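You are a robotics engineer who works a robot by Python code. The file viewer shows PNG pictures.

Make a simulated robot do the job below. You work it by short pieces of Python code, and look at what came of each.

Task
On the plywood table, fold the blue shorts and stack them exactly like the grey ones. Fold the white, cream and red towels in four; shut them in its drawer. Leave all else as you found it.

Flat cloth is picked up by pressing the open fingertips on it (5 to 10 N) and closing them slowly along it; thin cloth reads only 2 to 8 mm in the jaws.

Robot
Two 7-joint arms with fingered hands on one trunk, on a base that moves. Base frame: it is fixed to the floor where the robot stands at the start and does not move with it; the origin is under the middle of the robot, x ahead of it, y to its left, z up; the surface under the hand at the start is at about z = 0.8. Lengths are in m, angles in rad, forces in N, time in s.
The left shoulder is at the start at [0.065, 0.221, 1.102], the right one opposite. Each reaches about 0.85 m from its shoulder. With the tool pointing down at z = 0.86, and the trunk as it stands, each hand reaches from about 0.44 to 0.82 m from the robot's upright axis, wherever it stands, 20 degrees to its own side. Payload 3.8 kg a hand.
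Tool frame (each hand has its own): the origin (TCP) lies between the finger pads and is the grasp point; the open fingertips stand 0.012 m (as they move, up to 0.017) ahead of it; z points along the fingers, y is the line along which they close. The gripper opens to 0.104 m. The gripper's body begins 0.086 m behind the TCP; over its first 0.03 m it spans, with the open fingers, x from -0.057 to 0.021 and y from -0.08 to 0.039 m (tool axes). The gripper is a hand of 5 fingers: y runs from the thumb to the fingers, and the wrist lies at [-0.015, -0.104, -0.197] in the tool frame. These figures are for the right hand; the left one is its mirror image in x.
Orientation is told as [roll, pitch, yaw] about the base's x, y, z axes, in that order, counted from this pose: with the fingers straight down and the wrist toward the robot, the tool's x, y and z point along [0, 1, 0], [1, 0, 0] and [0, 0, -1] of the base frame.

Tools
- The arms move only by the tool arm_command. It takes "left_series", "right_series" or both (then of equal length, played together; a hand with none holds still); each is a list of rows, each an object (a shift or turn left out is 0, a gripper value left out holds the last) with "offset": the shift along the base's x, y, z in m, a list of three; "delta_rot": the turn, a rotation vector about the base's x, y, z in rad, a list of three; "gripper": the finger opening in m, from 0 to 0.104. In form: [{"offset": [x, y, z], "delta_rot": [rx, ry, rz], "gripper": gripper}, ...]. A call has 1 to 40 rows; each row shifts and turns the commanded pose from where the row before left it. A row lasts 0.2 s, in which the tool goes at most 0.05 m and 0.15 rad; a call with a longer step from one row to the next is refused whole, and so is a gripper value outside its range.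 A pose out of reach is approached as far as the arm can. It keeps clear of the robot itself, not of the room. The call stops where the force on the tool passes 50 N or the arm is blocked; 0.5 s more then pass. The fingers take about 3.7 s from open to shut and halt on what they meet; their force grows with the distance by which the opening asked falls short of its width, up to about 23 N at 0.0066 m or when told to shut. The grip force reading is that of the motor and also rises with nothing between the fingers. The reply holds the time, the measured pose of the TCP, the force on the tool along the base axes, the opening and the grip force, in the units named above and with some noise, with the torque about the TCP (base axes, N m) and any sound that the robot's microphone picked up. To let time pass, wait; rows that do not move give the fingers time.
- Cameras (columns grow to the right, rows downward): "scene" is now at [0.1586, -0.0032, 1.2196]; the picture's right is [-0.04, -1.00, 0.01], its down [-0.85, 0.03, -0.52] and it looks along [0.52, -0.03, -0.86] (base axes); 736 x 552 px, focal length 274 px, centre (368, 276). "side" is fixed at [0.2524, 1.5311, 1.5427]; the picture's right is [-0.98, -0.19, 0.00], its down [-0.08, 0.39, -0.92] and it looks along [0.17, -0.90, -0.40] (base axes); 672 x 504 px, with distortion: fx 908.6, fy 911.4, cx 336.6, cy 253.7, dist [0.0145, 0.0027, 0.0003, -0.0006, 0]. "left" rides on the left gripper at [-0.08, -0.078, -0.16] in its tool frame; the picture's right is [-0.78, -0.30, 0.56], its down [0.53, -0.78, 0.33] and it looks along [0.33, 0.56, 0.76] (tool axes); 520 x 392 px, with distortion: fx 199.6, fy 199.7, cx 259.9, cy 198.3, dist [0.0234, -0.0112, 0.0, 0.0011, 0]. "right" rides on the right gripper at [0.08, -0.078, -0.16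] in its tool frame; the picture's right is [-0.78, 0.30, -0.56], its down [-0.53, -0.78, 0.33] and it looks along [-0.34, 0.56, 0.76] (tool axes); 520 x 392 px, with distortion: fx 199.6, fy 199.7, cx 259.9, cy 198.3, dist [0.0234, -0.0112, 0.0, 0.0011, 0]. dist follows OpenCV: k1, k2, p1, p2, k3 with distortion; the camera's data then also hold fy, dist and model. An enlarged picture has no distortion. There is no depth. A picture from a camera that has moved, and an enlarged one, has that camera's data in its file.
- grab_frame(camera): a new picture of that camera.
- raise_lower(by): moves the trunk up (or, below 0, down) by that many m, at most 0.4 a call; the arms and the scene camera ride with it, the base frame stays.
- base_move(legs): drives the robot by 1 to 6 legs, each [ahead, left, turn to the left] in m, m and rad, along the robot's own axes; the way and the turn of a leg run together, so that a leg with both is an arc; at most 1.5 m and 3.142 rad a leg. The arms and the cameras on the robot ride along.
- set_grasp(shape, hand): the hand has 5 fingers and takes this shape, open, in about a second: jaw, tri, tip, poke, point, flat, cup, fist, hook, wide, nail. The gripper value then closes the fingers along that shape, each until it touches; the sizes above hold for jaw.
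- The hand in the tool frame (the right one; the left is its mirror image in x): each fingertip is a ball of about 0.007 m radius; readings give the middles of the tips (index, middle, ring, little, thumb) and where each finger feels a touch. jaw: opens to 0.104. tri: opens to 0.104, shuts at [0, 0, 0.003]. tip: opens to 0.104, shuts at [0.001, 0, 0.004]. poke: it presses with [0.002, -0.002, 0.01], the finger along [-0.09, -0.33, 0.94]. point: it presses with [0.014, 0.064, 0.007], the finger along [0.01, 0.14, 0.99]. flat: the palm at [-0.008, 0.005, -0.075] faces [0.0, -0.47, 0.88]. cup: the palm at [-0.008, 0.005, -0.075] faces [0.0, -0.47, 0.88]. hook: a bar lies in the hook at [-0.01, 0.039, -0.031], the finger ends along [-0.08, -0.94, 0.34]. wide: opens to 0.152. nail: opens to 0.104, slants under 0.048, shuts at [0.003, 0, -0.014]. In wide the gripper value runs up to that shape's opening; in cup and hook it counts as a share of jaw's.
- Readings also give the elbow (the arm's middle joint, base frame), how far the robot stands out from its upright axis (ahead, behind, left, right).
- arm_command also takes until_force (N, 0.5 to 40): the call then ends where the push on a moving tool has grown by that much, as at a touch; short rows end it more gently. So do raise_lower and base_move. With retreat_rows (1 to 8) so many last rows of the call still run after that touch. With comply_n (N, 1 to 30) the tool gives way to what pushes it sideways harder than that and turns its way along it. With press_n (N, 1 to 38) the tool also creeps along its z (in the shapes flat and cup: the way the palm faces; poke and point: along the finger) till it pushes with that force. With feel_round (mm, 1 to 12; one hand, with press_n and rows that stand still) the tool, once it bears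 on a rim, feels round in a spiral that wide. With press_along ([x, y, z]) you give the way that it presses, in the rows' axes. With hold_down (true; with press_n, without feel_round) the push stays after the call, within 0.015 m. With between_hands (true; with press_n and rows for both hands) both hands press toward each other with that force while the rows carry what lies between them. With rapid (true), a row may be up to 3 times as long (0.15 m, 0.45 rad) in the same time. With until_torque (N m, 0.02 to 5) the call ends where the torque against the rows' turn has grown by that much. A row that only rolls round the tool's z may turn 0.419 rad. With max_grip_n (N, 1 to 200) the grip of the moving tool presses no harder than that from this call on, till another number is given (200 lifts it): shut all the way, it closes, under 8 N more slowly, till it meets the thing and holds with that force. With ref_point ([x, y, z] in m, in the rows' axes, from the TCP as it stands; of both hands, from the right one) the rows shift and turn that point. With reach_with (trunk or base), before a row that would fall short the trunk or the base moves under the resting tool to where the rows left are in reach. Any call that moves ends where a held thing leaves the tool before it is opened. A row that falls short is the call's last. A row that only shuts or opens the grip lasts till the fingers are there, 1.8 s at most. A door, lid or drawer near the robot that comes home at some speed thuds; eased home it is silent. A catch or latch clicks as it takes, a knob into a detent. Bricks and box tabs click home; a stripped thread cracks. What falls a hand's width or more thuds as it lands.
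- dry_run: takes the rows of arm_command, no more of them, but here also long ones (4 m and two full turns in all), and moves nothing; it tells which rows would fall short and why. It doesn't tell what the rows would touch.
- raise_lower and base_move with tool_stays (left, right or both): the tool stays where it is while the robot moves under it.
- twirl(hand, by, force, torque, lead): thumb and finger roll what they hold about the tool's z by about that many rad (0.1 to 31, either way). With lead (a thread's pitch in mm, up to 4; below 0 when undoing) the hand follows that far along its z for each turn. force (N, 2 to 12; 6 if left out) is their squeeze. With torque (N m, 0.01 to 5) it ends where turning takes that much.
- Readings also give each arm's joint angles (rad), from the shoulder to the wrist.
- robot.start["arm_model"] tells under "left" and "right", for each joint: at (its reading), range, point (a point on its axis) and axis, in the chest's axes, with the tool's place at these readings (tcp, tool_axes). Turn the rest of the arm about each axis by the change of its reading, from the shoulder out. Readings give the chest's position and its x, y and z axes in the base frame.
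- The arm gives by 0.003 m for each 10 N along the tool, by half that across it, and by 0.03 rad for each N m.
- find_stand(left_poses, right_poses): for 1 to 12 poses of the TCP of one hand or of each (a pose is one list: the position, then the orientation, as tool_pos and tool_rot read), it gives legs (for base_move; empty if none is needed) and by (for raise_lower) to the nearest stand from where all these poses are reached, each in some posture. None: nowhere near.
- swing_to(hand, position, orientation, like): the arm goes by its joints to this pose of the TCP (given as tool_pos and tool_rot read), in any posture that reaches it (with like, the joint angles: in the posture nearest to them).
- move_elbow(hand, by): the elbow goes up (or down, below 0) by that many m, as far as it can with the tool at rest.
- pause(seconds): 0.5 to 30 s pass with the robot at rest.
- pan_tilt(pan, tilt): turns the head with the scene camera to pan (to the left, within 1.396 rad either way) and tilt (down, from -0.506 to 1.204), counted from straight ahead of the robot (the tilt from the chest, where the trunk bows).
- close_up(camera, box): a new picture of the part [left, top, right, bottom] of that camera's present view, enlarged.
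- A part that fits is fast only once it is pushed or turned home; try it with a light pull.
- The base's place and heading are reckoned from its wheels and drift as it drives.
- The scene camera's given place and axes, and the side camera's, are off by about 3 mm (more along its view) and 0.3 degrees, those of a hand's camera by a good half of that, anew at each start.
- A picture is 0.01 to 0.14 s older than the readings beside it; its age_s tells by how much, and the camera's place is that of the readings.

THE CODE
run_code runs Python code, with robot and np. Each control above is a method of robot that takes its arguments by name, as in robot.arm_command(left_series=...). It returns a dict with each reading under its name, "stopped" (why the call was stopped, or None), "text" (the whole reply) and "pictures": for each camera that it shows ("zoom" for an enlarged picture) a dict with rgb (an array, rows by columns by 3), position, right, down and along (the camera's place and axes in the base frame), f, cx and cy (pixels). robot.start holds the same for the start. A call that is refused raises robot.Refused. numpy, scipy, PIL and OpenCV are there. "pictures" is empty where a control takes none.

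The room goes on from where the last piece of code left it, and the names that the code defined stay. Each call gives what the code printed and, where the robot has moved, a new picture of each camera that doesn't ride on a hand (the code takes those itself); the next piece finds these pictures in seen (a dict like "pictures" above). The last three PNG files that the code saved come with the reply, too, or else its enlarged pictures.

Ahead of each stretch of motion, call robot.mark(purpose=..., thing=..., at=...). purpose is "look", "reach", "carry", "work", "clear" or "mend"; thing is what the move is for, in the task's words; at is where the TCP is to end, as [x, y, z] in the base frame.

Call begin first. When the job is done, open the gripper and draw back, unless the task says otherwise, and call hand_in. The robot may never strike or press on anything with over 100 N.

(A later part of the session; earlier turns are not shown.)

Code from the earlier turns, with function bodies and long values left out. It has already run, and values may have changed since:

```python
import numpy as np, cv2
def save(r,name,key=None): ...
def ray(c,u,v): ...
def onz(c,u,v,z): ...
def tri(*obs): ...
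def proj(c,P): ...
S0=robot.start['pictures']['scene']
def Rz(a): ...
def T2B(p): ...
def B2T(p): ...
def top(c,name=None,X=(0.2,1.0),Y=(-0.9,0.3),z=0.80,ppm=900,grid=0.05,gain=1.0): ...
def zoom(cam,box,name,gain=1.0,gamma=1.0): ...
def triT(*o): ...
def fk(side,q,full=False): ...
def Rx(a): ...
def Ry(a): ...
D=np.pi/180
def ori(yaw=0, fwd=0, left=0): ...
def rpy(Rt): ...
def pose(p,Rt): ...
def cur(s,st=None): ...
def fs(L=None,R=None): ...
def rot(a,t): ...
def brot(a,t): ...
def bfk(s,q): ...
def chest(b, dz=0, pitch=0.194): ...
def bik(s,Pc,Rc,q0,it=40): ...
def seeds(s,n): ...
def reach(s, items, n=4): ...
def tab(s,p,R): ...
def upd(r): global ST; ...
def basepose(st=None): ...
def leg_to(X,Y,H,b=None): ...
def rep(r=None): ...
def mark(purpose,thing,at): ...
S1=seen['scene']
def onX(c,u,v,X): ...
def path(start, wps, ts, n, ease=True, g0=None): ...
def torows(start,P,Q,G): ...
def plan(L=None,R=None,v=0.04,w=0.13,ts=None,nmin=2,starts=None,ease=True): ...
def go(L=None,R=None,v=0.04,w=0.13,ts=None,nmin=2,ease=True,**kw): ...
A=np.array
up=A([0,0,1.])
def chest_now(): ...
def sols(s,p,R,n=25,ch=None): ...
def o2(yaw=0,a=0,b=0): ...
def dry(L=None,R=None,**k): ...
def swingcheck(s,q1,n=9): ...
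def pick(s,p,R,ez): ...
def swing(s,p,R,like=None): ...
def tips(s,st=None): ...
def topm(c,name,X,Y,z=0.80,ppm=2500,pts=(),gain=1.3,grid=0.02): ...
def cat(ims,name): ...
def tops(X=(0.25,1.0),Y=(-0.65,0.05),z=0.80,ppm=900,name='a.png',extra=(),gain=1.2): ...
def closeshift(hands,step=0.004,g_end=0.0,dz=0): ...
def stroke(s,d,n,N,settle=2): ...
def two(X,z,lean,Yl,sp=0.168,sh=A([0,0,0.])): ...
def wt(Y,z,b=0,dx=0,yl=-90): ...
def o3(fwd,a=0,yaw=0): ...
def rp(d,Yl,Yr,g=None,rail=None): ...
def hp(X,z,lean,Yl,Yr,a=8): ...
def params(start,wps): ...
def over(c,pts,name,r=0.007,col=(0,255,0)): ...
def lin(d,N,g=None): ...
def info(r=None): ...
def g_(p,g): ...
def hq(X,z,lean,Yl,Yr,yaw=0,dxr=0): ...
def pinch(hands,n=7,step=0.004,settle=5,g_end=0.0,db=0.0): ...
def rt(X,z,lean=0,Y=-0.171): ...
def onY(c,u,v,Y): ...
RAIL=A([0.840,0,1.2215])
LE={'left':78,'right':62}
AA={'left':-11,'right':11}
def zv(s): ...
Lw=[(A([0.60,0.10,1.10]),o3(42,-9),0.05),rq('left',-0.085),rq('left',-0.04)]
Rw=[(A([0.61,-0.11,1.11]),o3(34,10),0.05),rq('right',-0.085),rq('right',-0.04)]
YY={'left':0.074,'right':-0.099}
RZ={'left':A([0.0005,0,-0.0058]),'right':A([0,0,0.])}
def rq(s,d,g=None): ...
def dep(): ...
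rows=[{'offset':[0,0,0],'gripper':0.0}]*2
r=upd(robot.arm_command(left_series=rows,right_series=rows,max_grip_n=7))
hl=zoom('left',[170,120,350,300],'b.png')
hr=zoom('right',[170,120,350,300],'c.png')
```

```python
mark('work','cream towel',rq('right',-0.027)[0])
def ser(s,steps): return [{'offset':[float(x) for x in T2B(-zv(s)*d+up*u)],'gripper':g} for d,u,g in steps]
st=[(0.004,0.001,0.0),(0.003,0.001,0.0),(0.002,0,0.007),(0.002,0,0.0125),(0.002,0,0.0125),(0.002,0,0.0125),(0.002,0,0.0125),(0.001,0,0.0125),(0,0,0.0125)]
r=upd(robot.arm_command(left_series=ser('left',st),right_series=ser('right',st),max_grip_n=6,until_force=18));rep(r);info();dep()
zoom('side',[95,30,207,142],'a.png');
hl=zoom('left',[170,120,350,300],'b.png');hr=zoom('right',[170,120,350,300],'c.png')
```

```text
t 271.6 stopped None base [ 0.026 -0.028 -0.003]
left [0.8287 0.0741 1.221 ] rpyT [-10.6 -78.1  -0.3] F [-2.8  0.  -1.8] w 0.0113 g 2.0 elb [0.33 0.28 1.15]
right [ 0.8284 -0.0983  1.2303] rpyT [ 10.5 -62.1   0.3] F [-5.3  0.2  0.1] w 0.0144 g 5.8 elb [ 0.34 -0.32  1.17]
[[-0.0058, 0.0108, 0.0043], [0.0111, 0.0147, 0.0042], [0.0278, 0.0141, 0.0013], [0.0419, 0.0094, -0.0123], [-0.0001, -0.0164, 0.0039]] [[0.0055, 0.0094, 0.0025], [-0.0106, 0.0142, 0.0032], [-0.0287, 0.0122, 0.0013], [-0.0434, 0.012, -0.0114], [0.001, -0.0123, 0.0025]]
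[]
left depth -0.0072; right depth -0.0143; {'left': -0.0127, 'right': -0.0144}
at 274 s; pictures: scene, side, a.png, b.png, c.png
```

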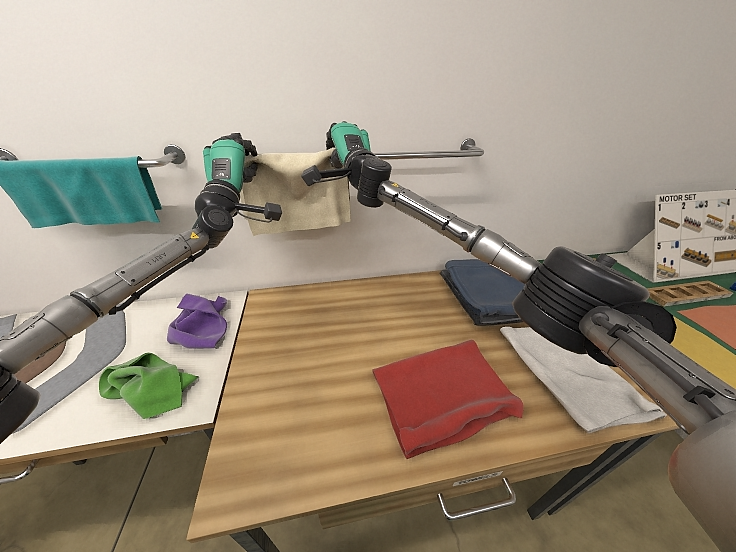

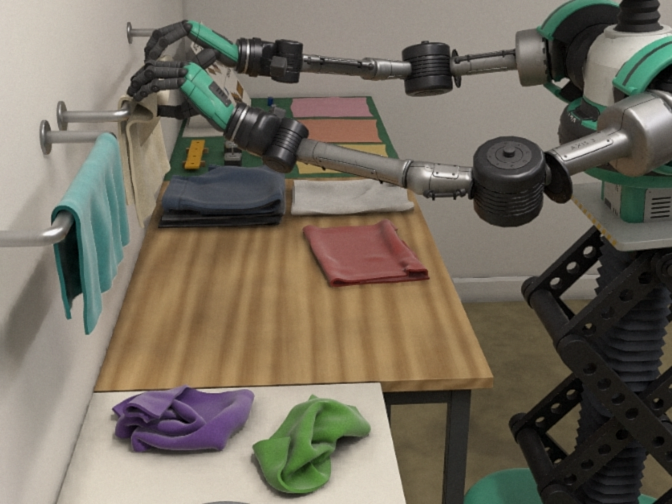

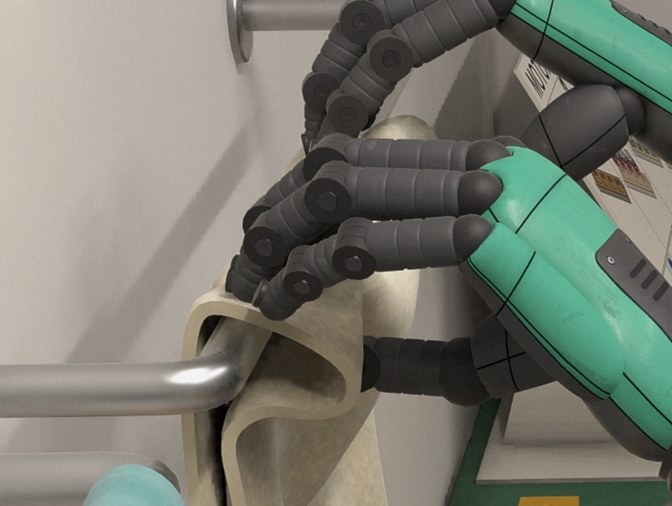

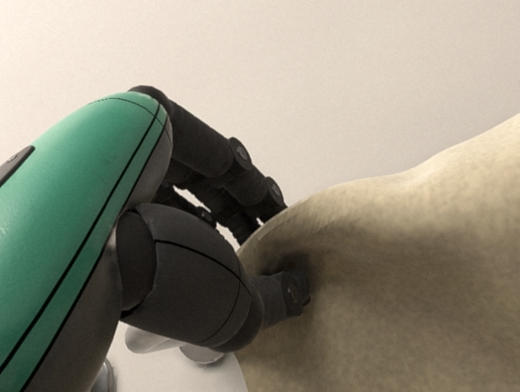

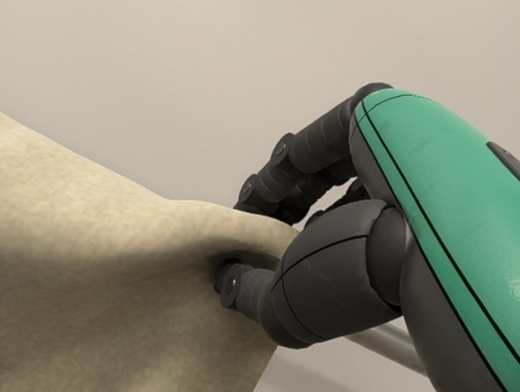

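```python
st=[(0.0,0,0.0),(0.001,0,0.0),(0.002,0,0.0),(0.002,0,0.0),(0.003,0,0.0),(0.003,0,0.0)]
r=upd(robot.arm_command(left_series=ser('left',st),right_series=ser('right',st),max_grip_n=200));rep(r);dep()
Yl,Yr=0.076,-0.101
def hc(X,z,ll,lr,dY=0,sp=0): return (A([X,Yl+dY+sp,z]),o3(ll,-11)),(A([X,Yr+dY-sp,z]),o3(lr,11))
if min(r['left_grasp_force'],r['right_grasp_force'])>15:
    mark('carry','cream towel',[0.58,-0.09,1.08])
    seq=[hc(0.775,1.26,66,56),hc(0.69,1.285,48,44),hc(0.61,1.23,25,25,0.005),hc(0.56,1.08,5,5,0.012,0.002)]
    go([s[0] for s in seq],[s[1] for s in seq],v=0.024)
zs=zoom('side',[220,80,400,330],'a.png');zc=zoom('scene',[170,220,410,400],'b.png');
hl=robot.grab_frame(camera='left')['pictures']['left'];hr=robot.grab_frame(camera='right')['pictures']['right'];cat([hl['rgb'],hr['rgb']],'c.png')
```

```text
t 276.5 stopped None base [ 0.026 -0.028 -0.003]
left [0.8205 0.0747 1.2228] rpyT [-11.2 -78.1   0.3] F [ 0.3 -0.2 -0.4] w 0.0047 g 23.3 elb [0.32 0.29 1.14]
right [ 0.8219 -0.0987  1.2338] rpyT [ 10.7 -62.1  -0. ] F [-1.1  0.5  0.8] w 0.0027 g 23.1 elb [ 0.34 -0.33  1.18]
{'left': -0.0211, 'right': -0.0218}
t 282.4 stopped None base [ 0.027 -0.028 -0.003]
left [0.5602 0.0893 1.0787] rpyT [-11.1  -5.3   0. ] F [-0.1  0.1 -0.4] w 0.0035 g 23.2 elb [0.25 0.41 1.22]
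right [ 0.5606 -0.0904  1.0795] rpyT [11.1 -5.   0.1] F [-0.4  0.5 -0.4] w 0.0012 g 22.6 elb [ 0.29 -0.43  1.19]
at 284 s; pictures: scene, side, a.png, b.png, c.png
```

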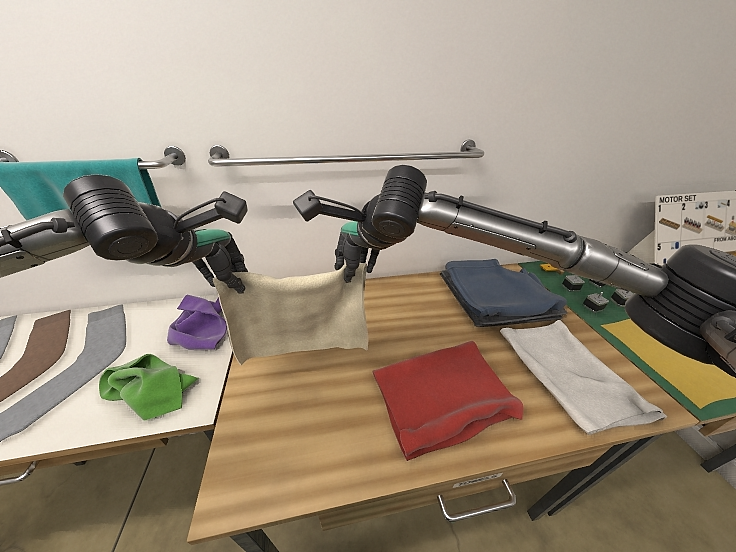

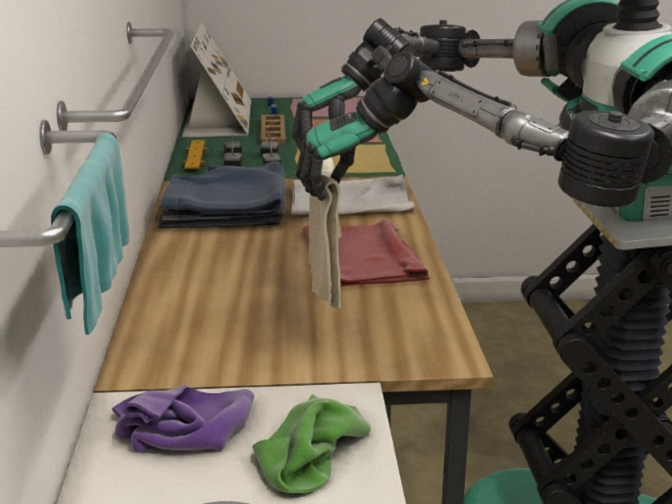

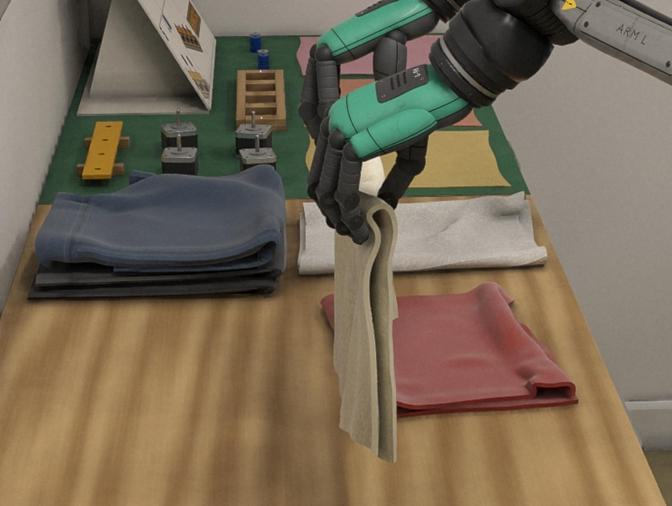

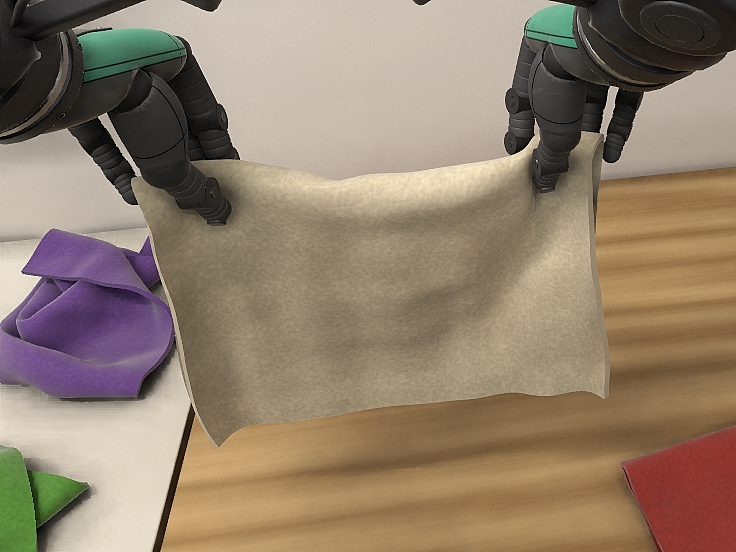

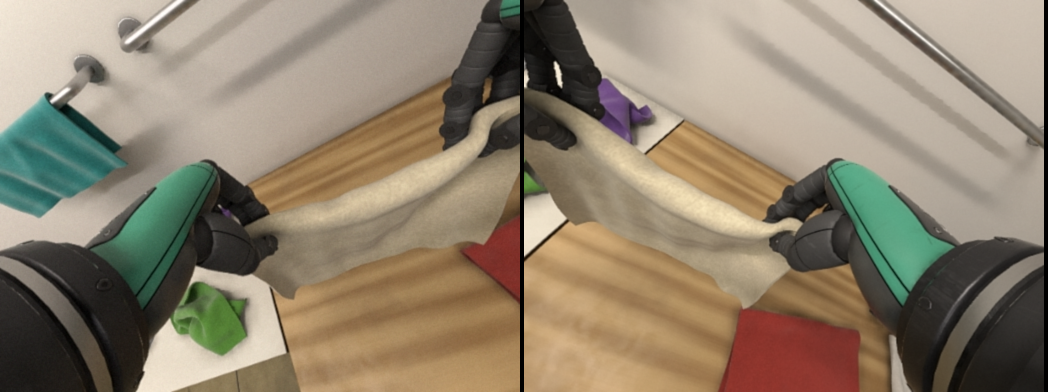

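```python
print(triT((zc,220,447),(zs,394,462),(hl,293,298)),triT((zc,609,399),(hr,744-524,308),(hl,485,244)))
Yl,Yr=0.107,-0.077
def hc(X,z,l): return (A([X,Yl,z]),o3(l,-10)),(A([X,Yr,z]),o3(l,10))
seq=[hc(0.565,1.01,8),hc(0.545,0.985,8),hc(0.505,0.958,6),hc(0.45,0.91,2),hc(0.40,0.858,-3),hc(0.385,0.83,-5)]
r=robot.dry_run(**plan([s[0] for s in seq],[s[1] for s in seq]));print(r['text'][:500])
if 'every row' in r['text']:
    mark('carry','cream towel',seq[-1][1][0])
    go([s[0] for s in seq],[s[1] for s in seq],v=0.02)
    hl=robot.grab_frame(camera='left')['pictures']['left'];hr=robot.grab_frame(camera='right')['pictures']['right']
    cat([topm(c_,None,(0.30,0.64),(-0.18,0.2),0.805,ppm=1400,gain=1.1,grid=0.05) for c_ in (hl,hr)],'b.png')
    zoom('side',[280,250,480,380],'a.png');
```

```text
(array([0.543, 0.131, 0.89 ]), [0.004, 0.0019, 0.0043]) (array([ 0.514, -0.124,  0.919]), [0.0054, 0.0069, 0.0047])
every row is in reach
left fingertips at the last pose, as now bent (base frame): [[0.355, 0.198, 0.827], [0.351, 0.212, 0.826], [0.342, 0.228, 0.827], [0.341, 0.244, 0.834], [0.337, 0.199, 0.829]]
right fingertips at the last pose, as now bent (base frame): [[0.393, 0.034, 0.828], [0.404, 0.014, 0.824], [0.401, -0.003, 0.827], [0.407, -0.019, 0.834], [0.387, 0.019, 0.828]]
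t 288.9 stopped None base [ 0.027 -0.028 -0.003]
left [0.3853 0.1068 0.831 ] rpyT [-9.9  5.4 -0.1] F [-0.1  0.  -0.3] w 0.0035 g 23.2 elb [0.19 0.44 1.15]
right [ 0.385  -0.0774  0.8298] rpyT [10.2  4.8  0. ] F [-0.1  0.8  0.4] w 0.0016 g 22.5 elb [ 0.24 -0.44  1.09]
at 289 s; pictures: scene, side, b.png, a.png
```

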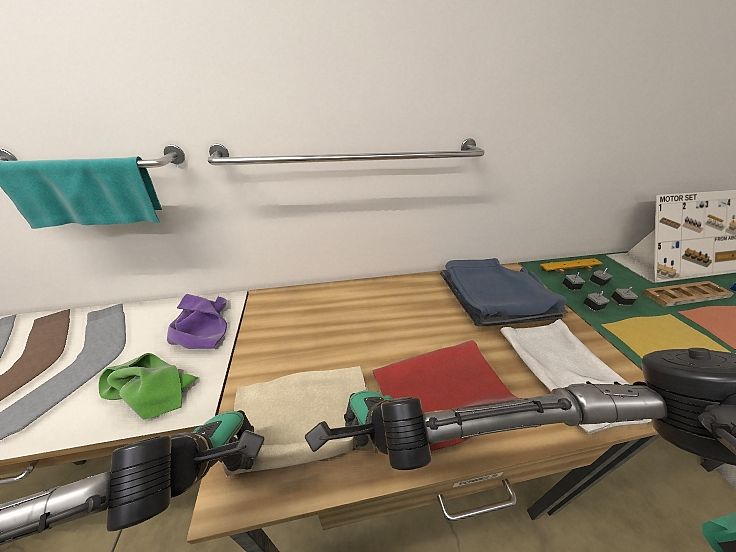

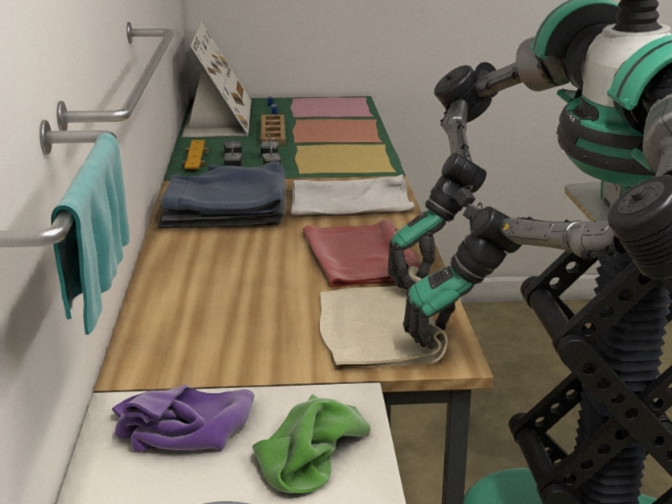

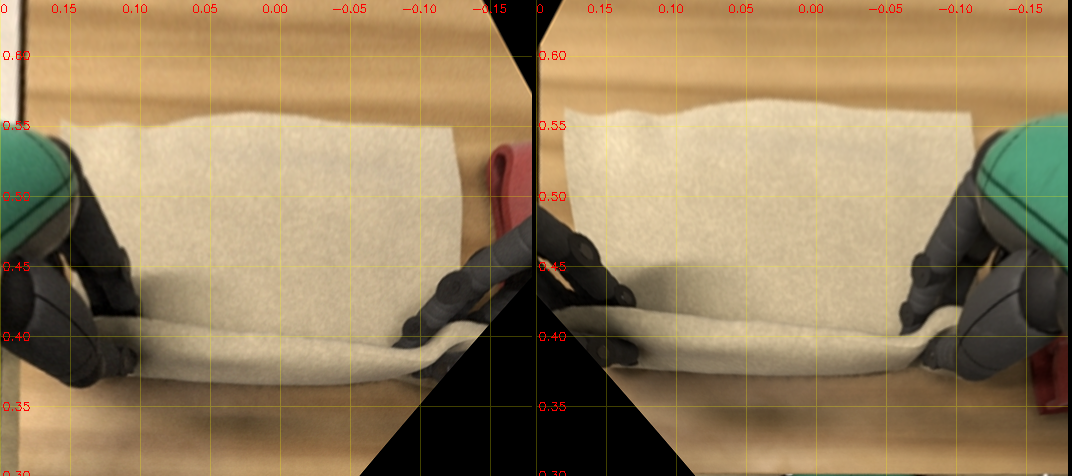

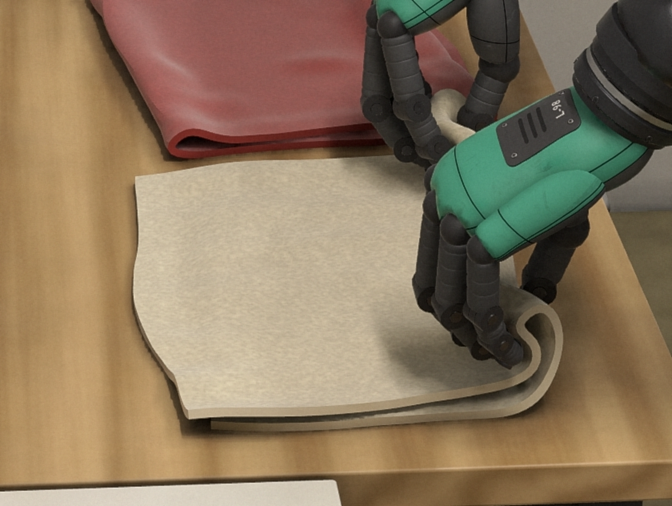

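```python
mark('clear','cream towel',[0.38,-0.10,0.90])
pL,RL=cur('left');pR,RR=cur('right')
RL2=o3(-5,-7);RR2=o3(-5,7)
Lw=[(pL+A([-0.011,0,0]),RL2,0.024),(pL+A([-0.03,0,0.002]),RL2,0.036),(A([0.365,0.115,0.885]),o3(-4,-8),0.05)]
Rw=[(pR+A([-0.011,0,0.002]),RR2,0.024),(pR+A([-0.03,0,0.006]),RR2,0.036),(A([0.365,-0.10,0.89]),o3(-4,8),0.05)]
r=robot.dry_run(**plan(Lw,Rw));print(r['text'][:200])
if 'every row' in r['text']:
    go(Lw,Rw,ts=[0.35,0.62,1],nmin=13,ease=False)
    hl=robot.grab_frame(camera='left')['pictures']['left'];hr=robot.grab_frame(camera='right')['pictures']['right']
    cat([topm(c_,None,(0.30,0.64),(-0.18,0.2),0.805,ppm=1400,gain=1.1,grid=0.05) for c_ in (hl,hr)],'b.png')
    zoom('side',[280,250,480,380],'a.png');
```

```text
every row is in reach
left fingertips at the last pose, as now bent (base frame): [[0.333, 0.201, 0.881], [0.329, 0.215, 0.881], [0.321, 0.23, 0.882], [0.319, 0.247, 0.89], [0.316, 0.202, 0.883]]
righ
t 292.4 stopped None base [ 0.027 -0.028 -0.003]
left [0.3645 0.1147 0.885 ] rpyT [-8.   3.8  0.1] F [-0.2  0.4 -0.1] w 0.0491 g 0.0 elb [0.17 0.46 1.16]
right [ 0.365  -0.1     0.8901] rpyT [7.9 4.  0.2] F [-0.   0.3  0.1] w 0.0488 g 0.1 elb [ 0.23 -0.47  1.12]
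at 292 s; pictures: scene, side, b.png, a.png
```

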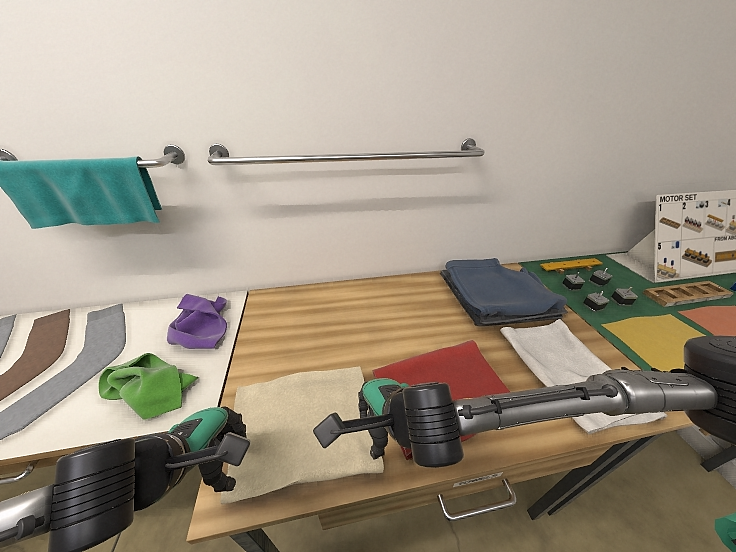

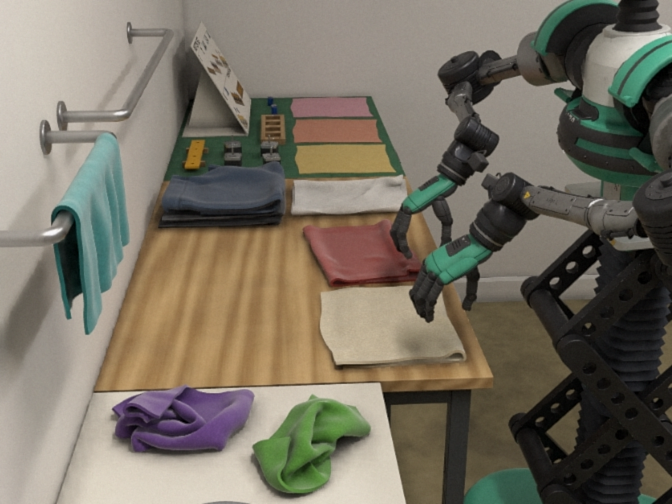

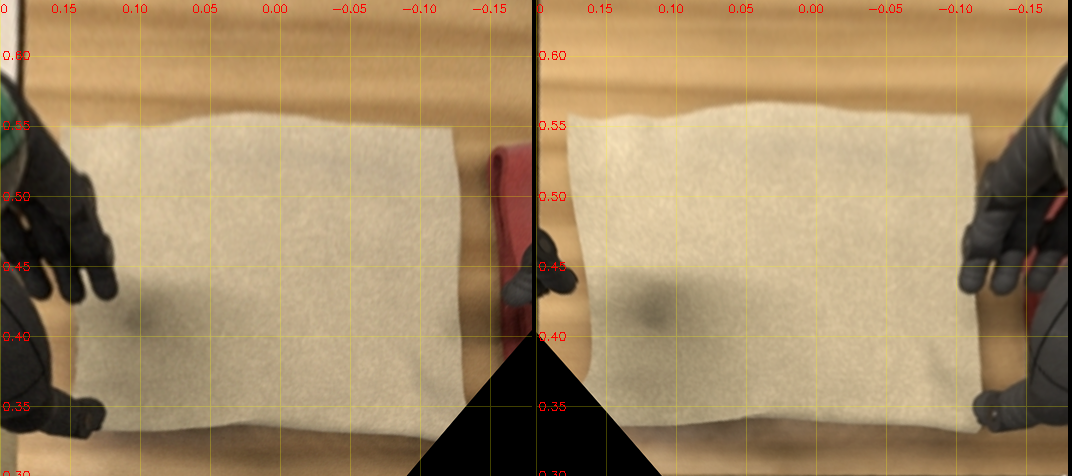

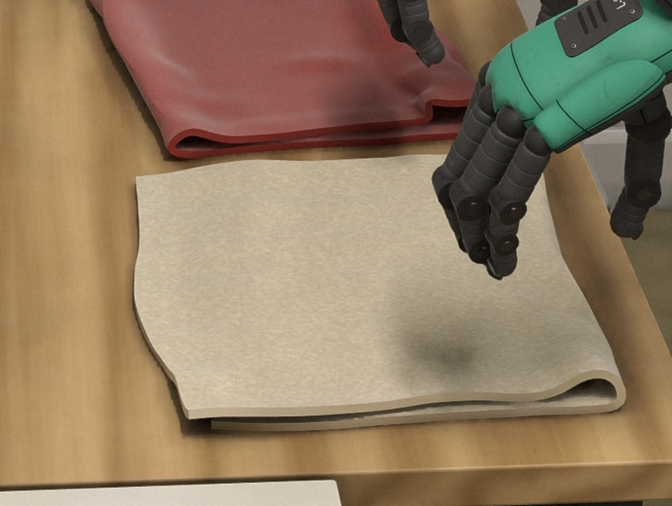

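```python
dA=zoom('scene',[400,445,545,552],'a.png',1.2,0.9)
S=seen['scene']
print(triT((S,447,518),(S0,445,337),(S1,524,464)),triT((S,513,501),(S0,507,319),(S1,592,444)))
print('front BL',triT((S,323,530),(S0,322,361),(S1,383,479)))
for uv in [(440,496),(504,480)]: print(onX(S,*uv,0.315))
hp_=A([0.272,-0.29,0.728])
for lean,yaw in [(55,0),(45,0)]:
    Rh=o3(lean,0,yaw)
    r=robot.dry_run(**plan(None,[(A([0.27,-0.25,0.88]),o3(20)),(hp_-Rh[:,2]*0.06,Rh),(hp_,Rh)]));print(lean,r['text'][:300])
```

```text
(array([ 0.27 , -0.232,  0.719]), [0.0029, 0.0034, 0.0014]) (array([ 0.268, -0.364,  0.723]), [0.0023, 0.0013, 0.001])
front BL (array([ 0.307, -0.002,  0.678]), [0.0026, 0.0017, 0.0036])
[ 0.315 -0.248  0.659]
[ 0.315 -0.4    0.656]
55 right hand would fall short: row 2, 3, 4, 5, 6, 7 (row 2: joint 4 at its end (1 is at the shoulder); short by 0.036 m and 0.07 rad; another posture of the arm reaches the last pose; with reach_with the robot looks for a place from which the rows are in reach)
right fingertips at the last pose, as no
45 right hand would fall short: row 2, 3, 4, 5, 6, 7 (row 2: joint 4 at its end (1 is at the shoulder); short by 0.033 m and 0.07 rad; another posture of the arm reaches the last pose; with reach_with the robot looks for a place from which the rows are in reach)
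right fingertips at the last pose, as no
at 292 s; pictures: scene, side, a.png
```

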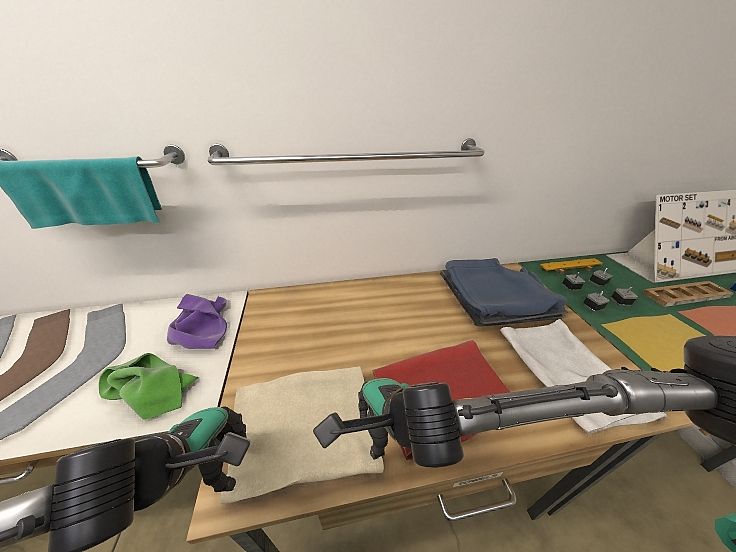

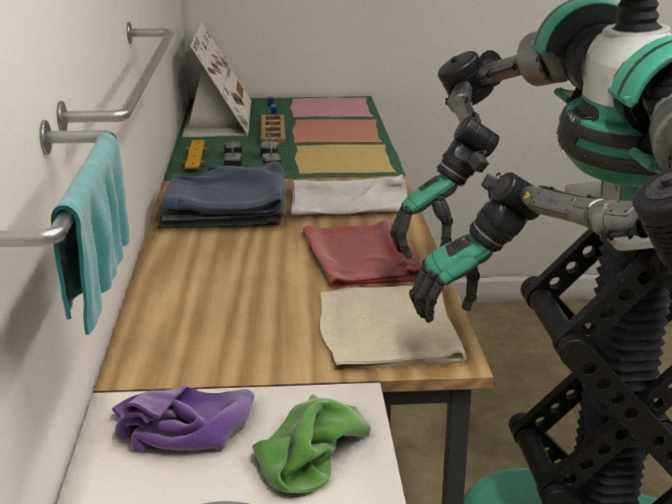

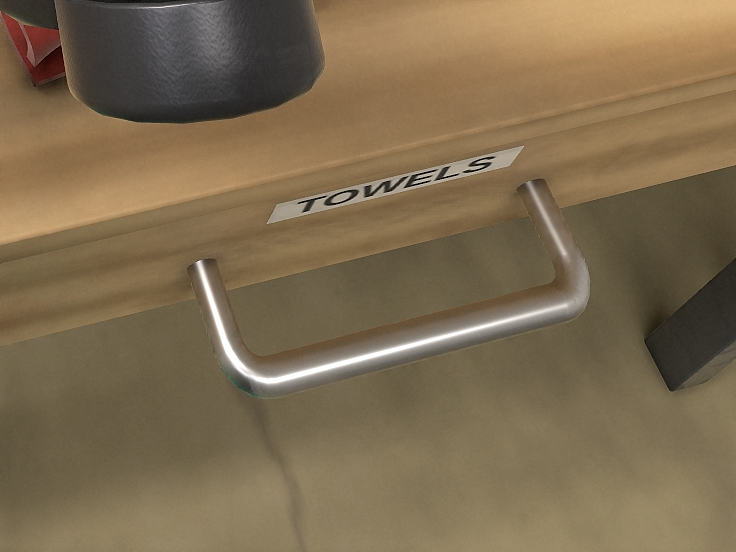

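```python
mark('reach','drawer',[0.27,-0.31,0.72])
upd(robot.base_move(legs=[leg_to(-0.205,-0.055,0)]));rep()
dB=zoom('scene',[380,400,560,535],'a.png',1.2,0.9)
zoom('scene',[230,290,480,440],'b.png',1.1,0.9)
hp_=A([0.272,-0.305,0.721])
for lean,a,l2 in [(55,0,55),(55,10,55)]:
    Rh=o3(lean,a)
    r=robot.dry_run(**plan(None,[(A([0.19,-0.28,0.83]),o3(30)),(hp_-Rh[:,2]*0.06,Rh),(hp_,Rh),(hp_-A([0.28,0,0]),o3(l2,a))]));print(lean,r['text'][:260])
```

```text
t 294.7 stopped None base [-0.197 -0.059  0.007]
left [0.1407 0.0862 0.8843] rpyT [-8.   3.8  0.2] F [-0.1  0.1 -0.3] w 0.0491 g 0.0 elb [-0.06  0.43  1.16]
right [ 0.1404 -0.1286  0.8893] rpyT [7.9 4.1 0.2] F [-0.1  0.2  0. ] w 0.0488 g 0.0 elb [ 0.01 -0.5   1.12]
55 every row is in reach
right fingertips at the last pose, as now bent (base frame): [[0.088, -0.285, 0.744], [0.093, -0.301, 0.745], [0.094, -0.319, 0.747], [0.09, -0.334, 0.757], [0.054, -0.3, 0.693]]
55 every row is in reach
right fingertips at the last pose, as now bent (base frame): [[0.087, -0.285, 0.745], [0.094, -0.3, 0.744], [0.098, -0.317, 0.745], [0.096, -0.334, 0.753], [0.054, -0.3, 0.694]]
at 295 s; pictures: scene, side, a.png, b.png
```

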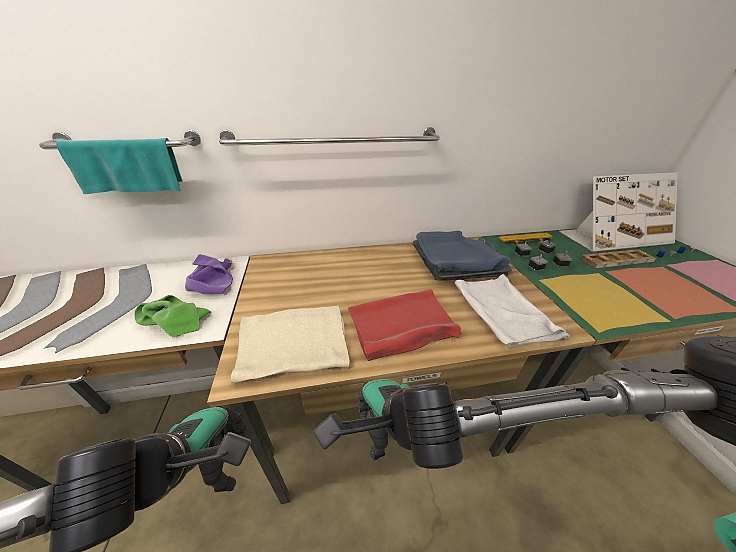

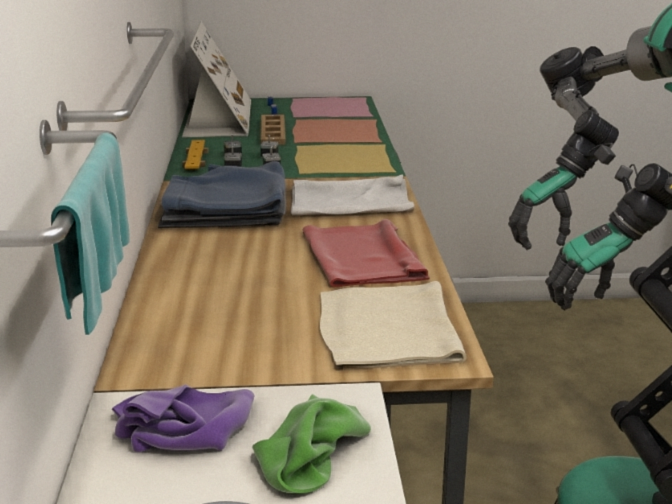

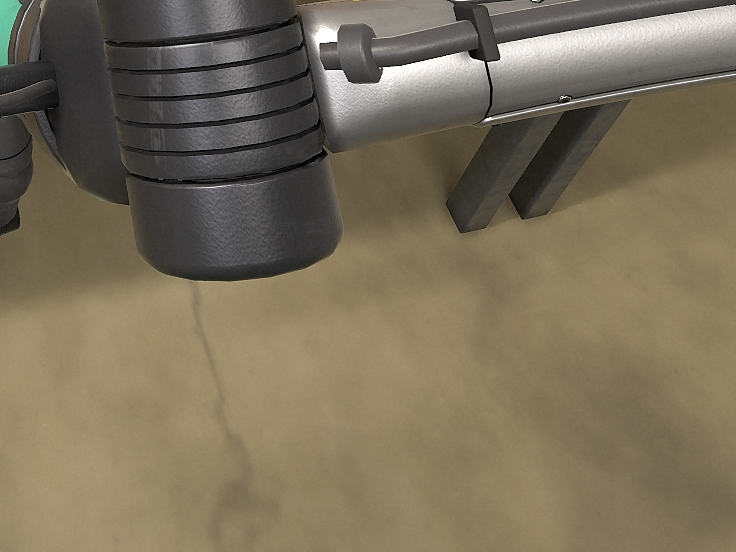

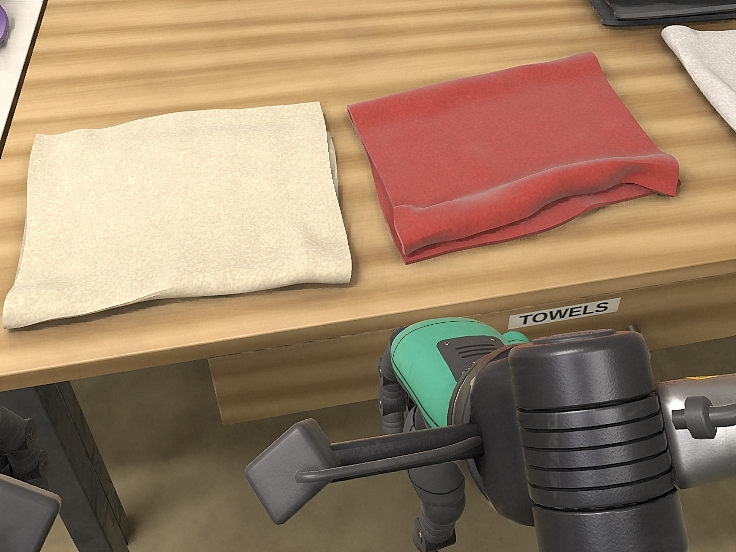

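```python
zc=zoom('scene',[310,295,372,357],'a.png',1.1,0.9)
zs=zoom('side',[305,270,417,330],'b.png',1.1,0.9)
S=robot.close_up(camera='scene',box=[210,265,590,400])['pictures']['zoom']
top(S,'c.png',X=(0.28,0.66),Y=(-0.80,0.2),z=0.806,ppm=1300);
```

```text
at 295 s; pictures: a.png, b.png, c.png
```

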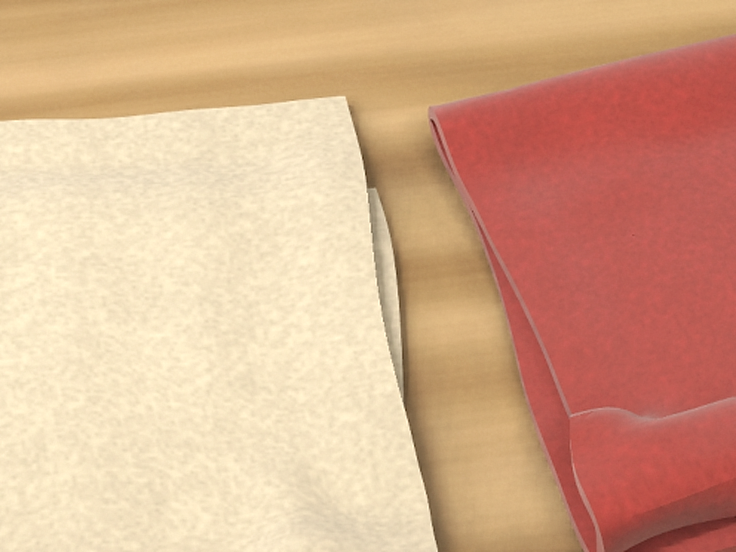

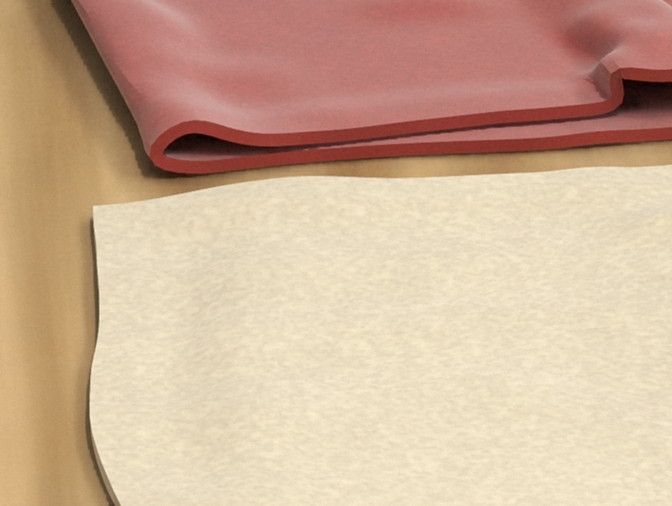

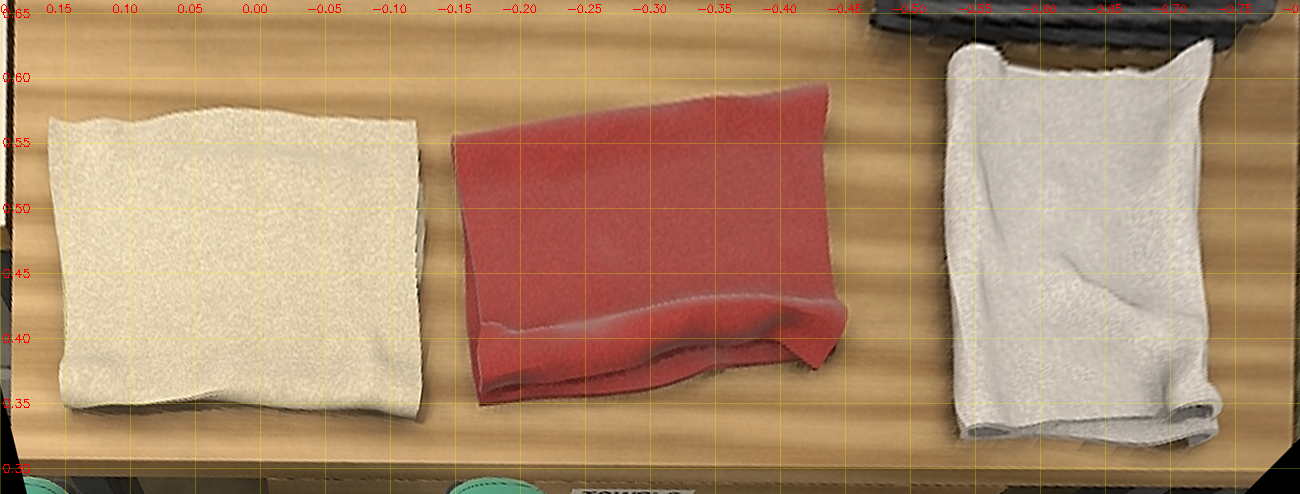

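```python
Rh=o3(55,4);hp_=A([0.272,-0.300,0.721])
mark('reach','drawer',hp_)
go([(A([0.24,0.06,0.93]),o2(-35),0.06),(A([0.31,0.04,0.93]),o2(-65),0.066)],[(A([0.175,-0.25,0.83]),o3(30,6),0.045),(hp_-Rh[:,2]*0.045,Rh,0.045)])
hr=zoom('right',[130,100,400,330],'a.png',1.2,0.85);S=zoom('scene',[370,360,510,465],'b.png',1.2,0.85)
over(hr,[[0.269,y,0.721,0.006] for y in (-0.232,-0.30,-0.364)]+list(tips('right')),'a.png');
```

```text
t 298.1 stopped None base [-0.197 -0.059  0.007]
left [0.3105 0.0411 0.9297] rpyT [  0.1  -0.1 -65.3] F [-0.3  0.2 -0.2] w 0.0651 g 0.0 elb [0.04 0.36 1.18]
right [ 0.2357 -0.3019  0.7471] rpyT [  3.8 -54.9   0.3] F [-0.1  0.3  0.3] w 0.0456 g 0.1 elb [-0.06 -0.49  1.05]
at 298 s; pictures: scene, side, b.png, a.png
```

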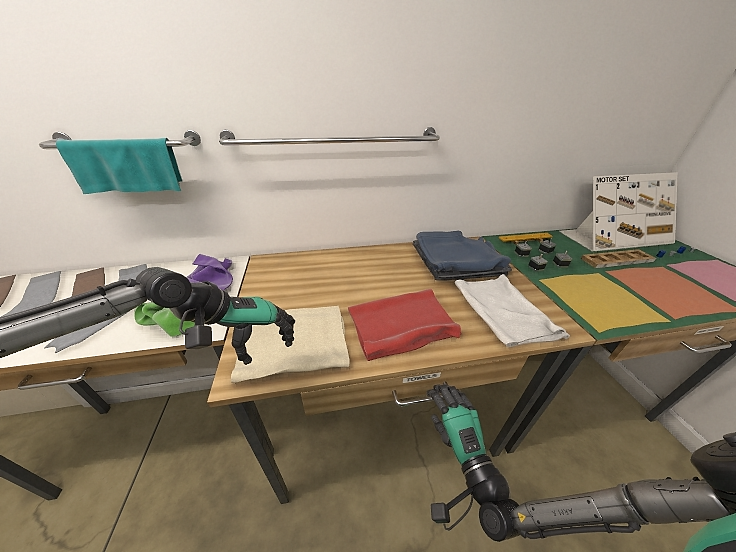

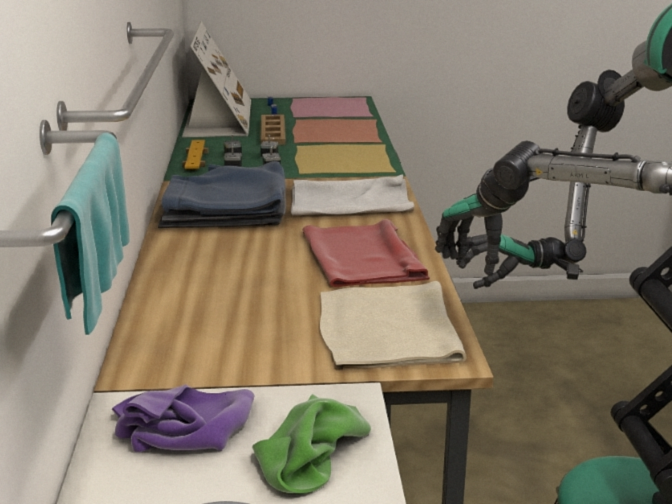

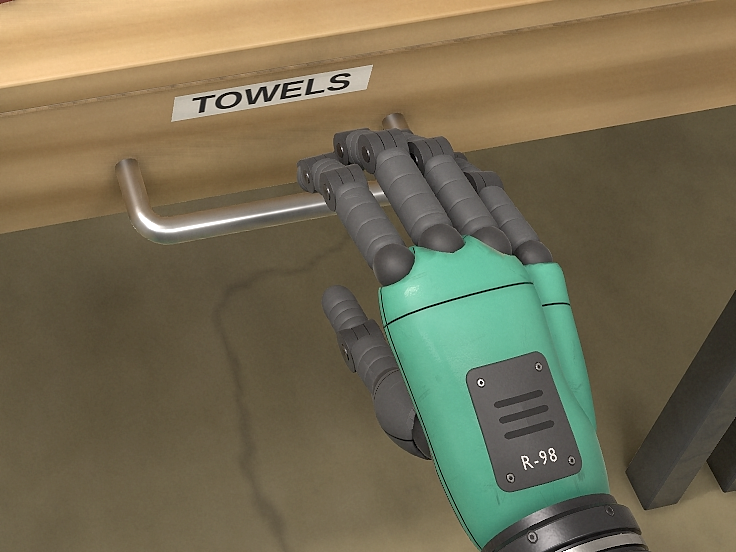

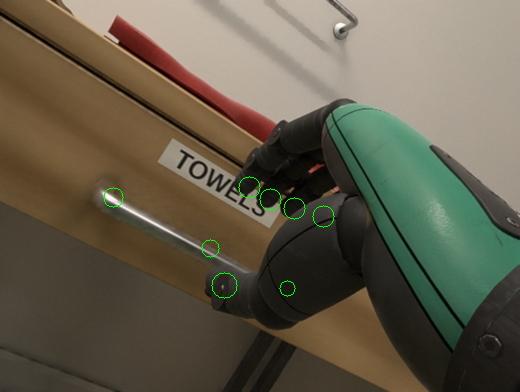

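```python
p,e=triT((hr,105,197),(S,152,230));print(p,e)
bar=A([np.clip(p[0]-0.002,0.264,0.274),-0.296,0.7175])
go(None,[(bar+Rh[:,2]*0.004,Rh,0.04)],v=0.02,nmin=3)
r=upd(robot.arm_command(right_series=[{'offset':[0,0,0],'gripper':0.0}]*1));rep(r);print(r['right_fingertips'],[l for l in r['text'].split('\n') if 'touch' in l])
zoom('right',[170,120,350,300],'a.png',1.2,0.85);
```

```text
[ 0.271 -0.231  0.719] [0.0031, 0.0031]
t 299.1 stopped None base [-0.197 -0.059  0.007]
left [0.3107 0.041  0.9297] rpyT [  0.1  -0.1 -65.3] F [-0.2  0.1 -0.1] w 0.0651 g 0.1 elb [0.04 0.36 1.18]
right [ 0.2722 -0.2953  0.7154] rpyT [  3.9 -55.    0.2] F [ 0.   0.1 -0.1] w 0.0406 g 0.0 elb [-0.04 -0.46  1.03]
t 301.4 stopped None base [-0.197 -0.059  0.008]
left [0.3107 0.0411 0.9296] rpyT [  0.1  -0.1 -65.3] F [-0.2  0.1 -0.1] w 0.0651 g 0.1 elb [0.04 0.37 1.18]
right [ 0.2736 -0.2959  0.7141] rpyT [  3.2 -54.8   0.8] F [3.3 0.3 0. ] w 0.0043 g 22.7 elb [-0.04 -0.46  1.03]
[[0.0061, 0.0086, 0.0033], [-0.0113, 0.0073, 0.004], [-0.028, 0.0097, 0.0005], [-0.0421, 0.0073, -0.0117], [0.0002, -0.0101, 0.0029]] ['right_touch: [[0.0064, 0.0059, 0.0006], [-0.0099, 0.0037, 0.0006], [-0.0271, 0.005, -0.0026], [-0.043, 0.0031, -0.0093], [-0.0004, -0.0061, 0.0001]]']
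at 301 s; pictures: scene, side, a.png
```

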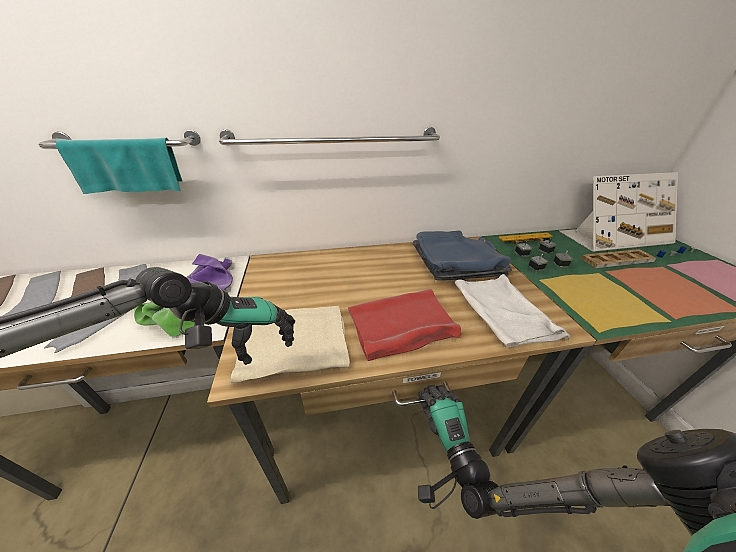

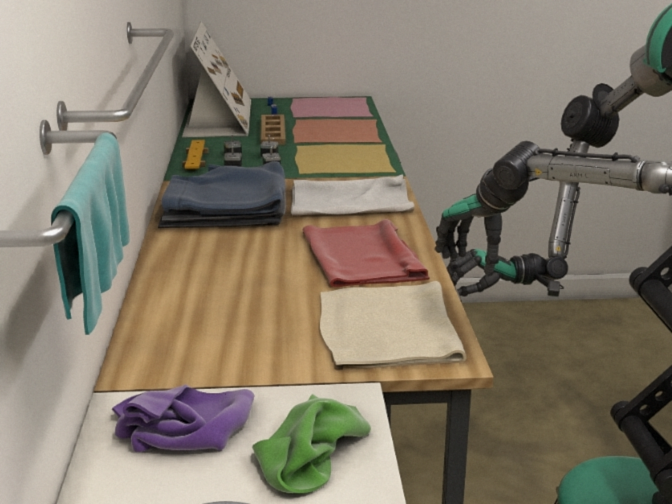

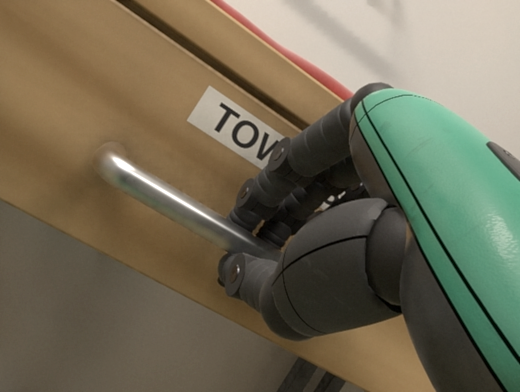

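```python
mark('work','drawer',[0.0,-0.296,0.715])
rows=lin([-0.012,0,0],3)+lin([-0.018,0,0],2)+lin([-0.17,0,0],12)
r=upd(robot.arm_command(right_series=rows,comply_n=8));rep(r);print([l for l in r['text'].split('\n') if 'touch' in l or 'sound' in l or 'hear' in l])
zoom('scene',[230,340,630,552],'a.png',1.2,0.85);
```

```text
t 305.3 stopped None base [-0.197 -0.059  0.007]
left [0.3119 0.0409 0.9289] rpyT [  0.   -0.1 -65.3] F [-0.4  0.1 -0.1] w 0.0651 g 0.1 elb [0.04 0.37 1.18]
right [ 0.0808 -0.2954  0.7138] rpyT [  3.4 -55.2   0.6] F [14.9  3.7  0. ] w 0.0035 g 23.1 elb [-0.12 -0.49  1.02]
['right_touch: [[0.0075, 0.0064, 0.0016], [-0.0105, 0.0058, 0.0022], [-0.0282, 0.0062, -0.0012], [-0.0432, 0.0056, -0.0081], [0.0007, -0.0049, 0.0008]]']
at 305 s; pictures: scene, side, a.png
```

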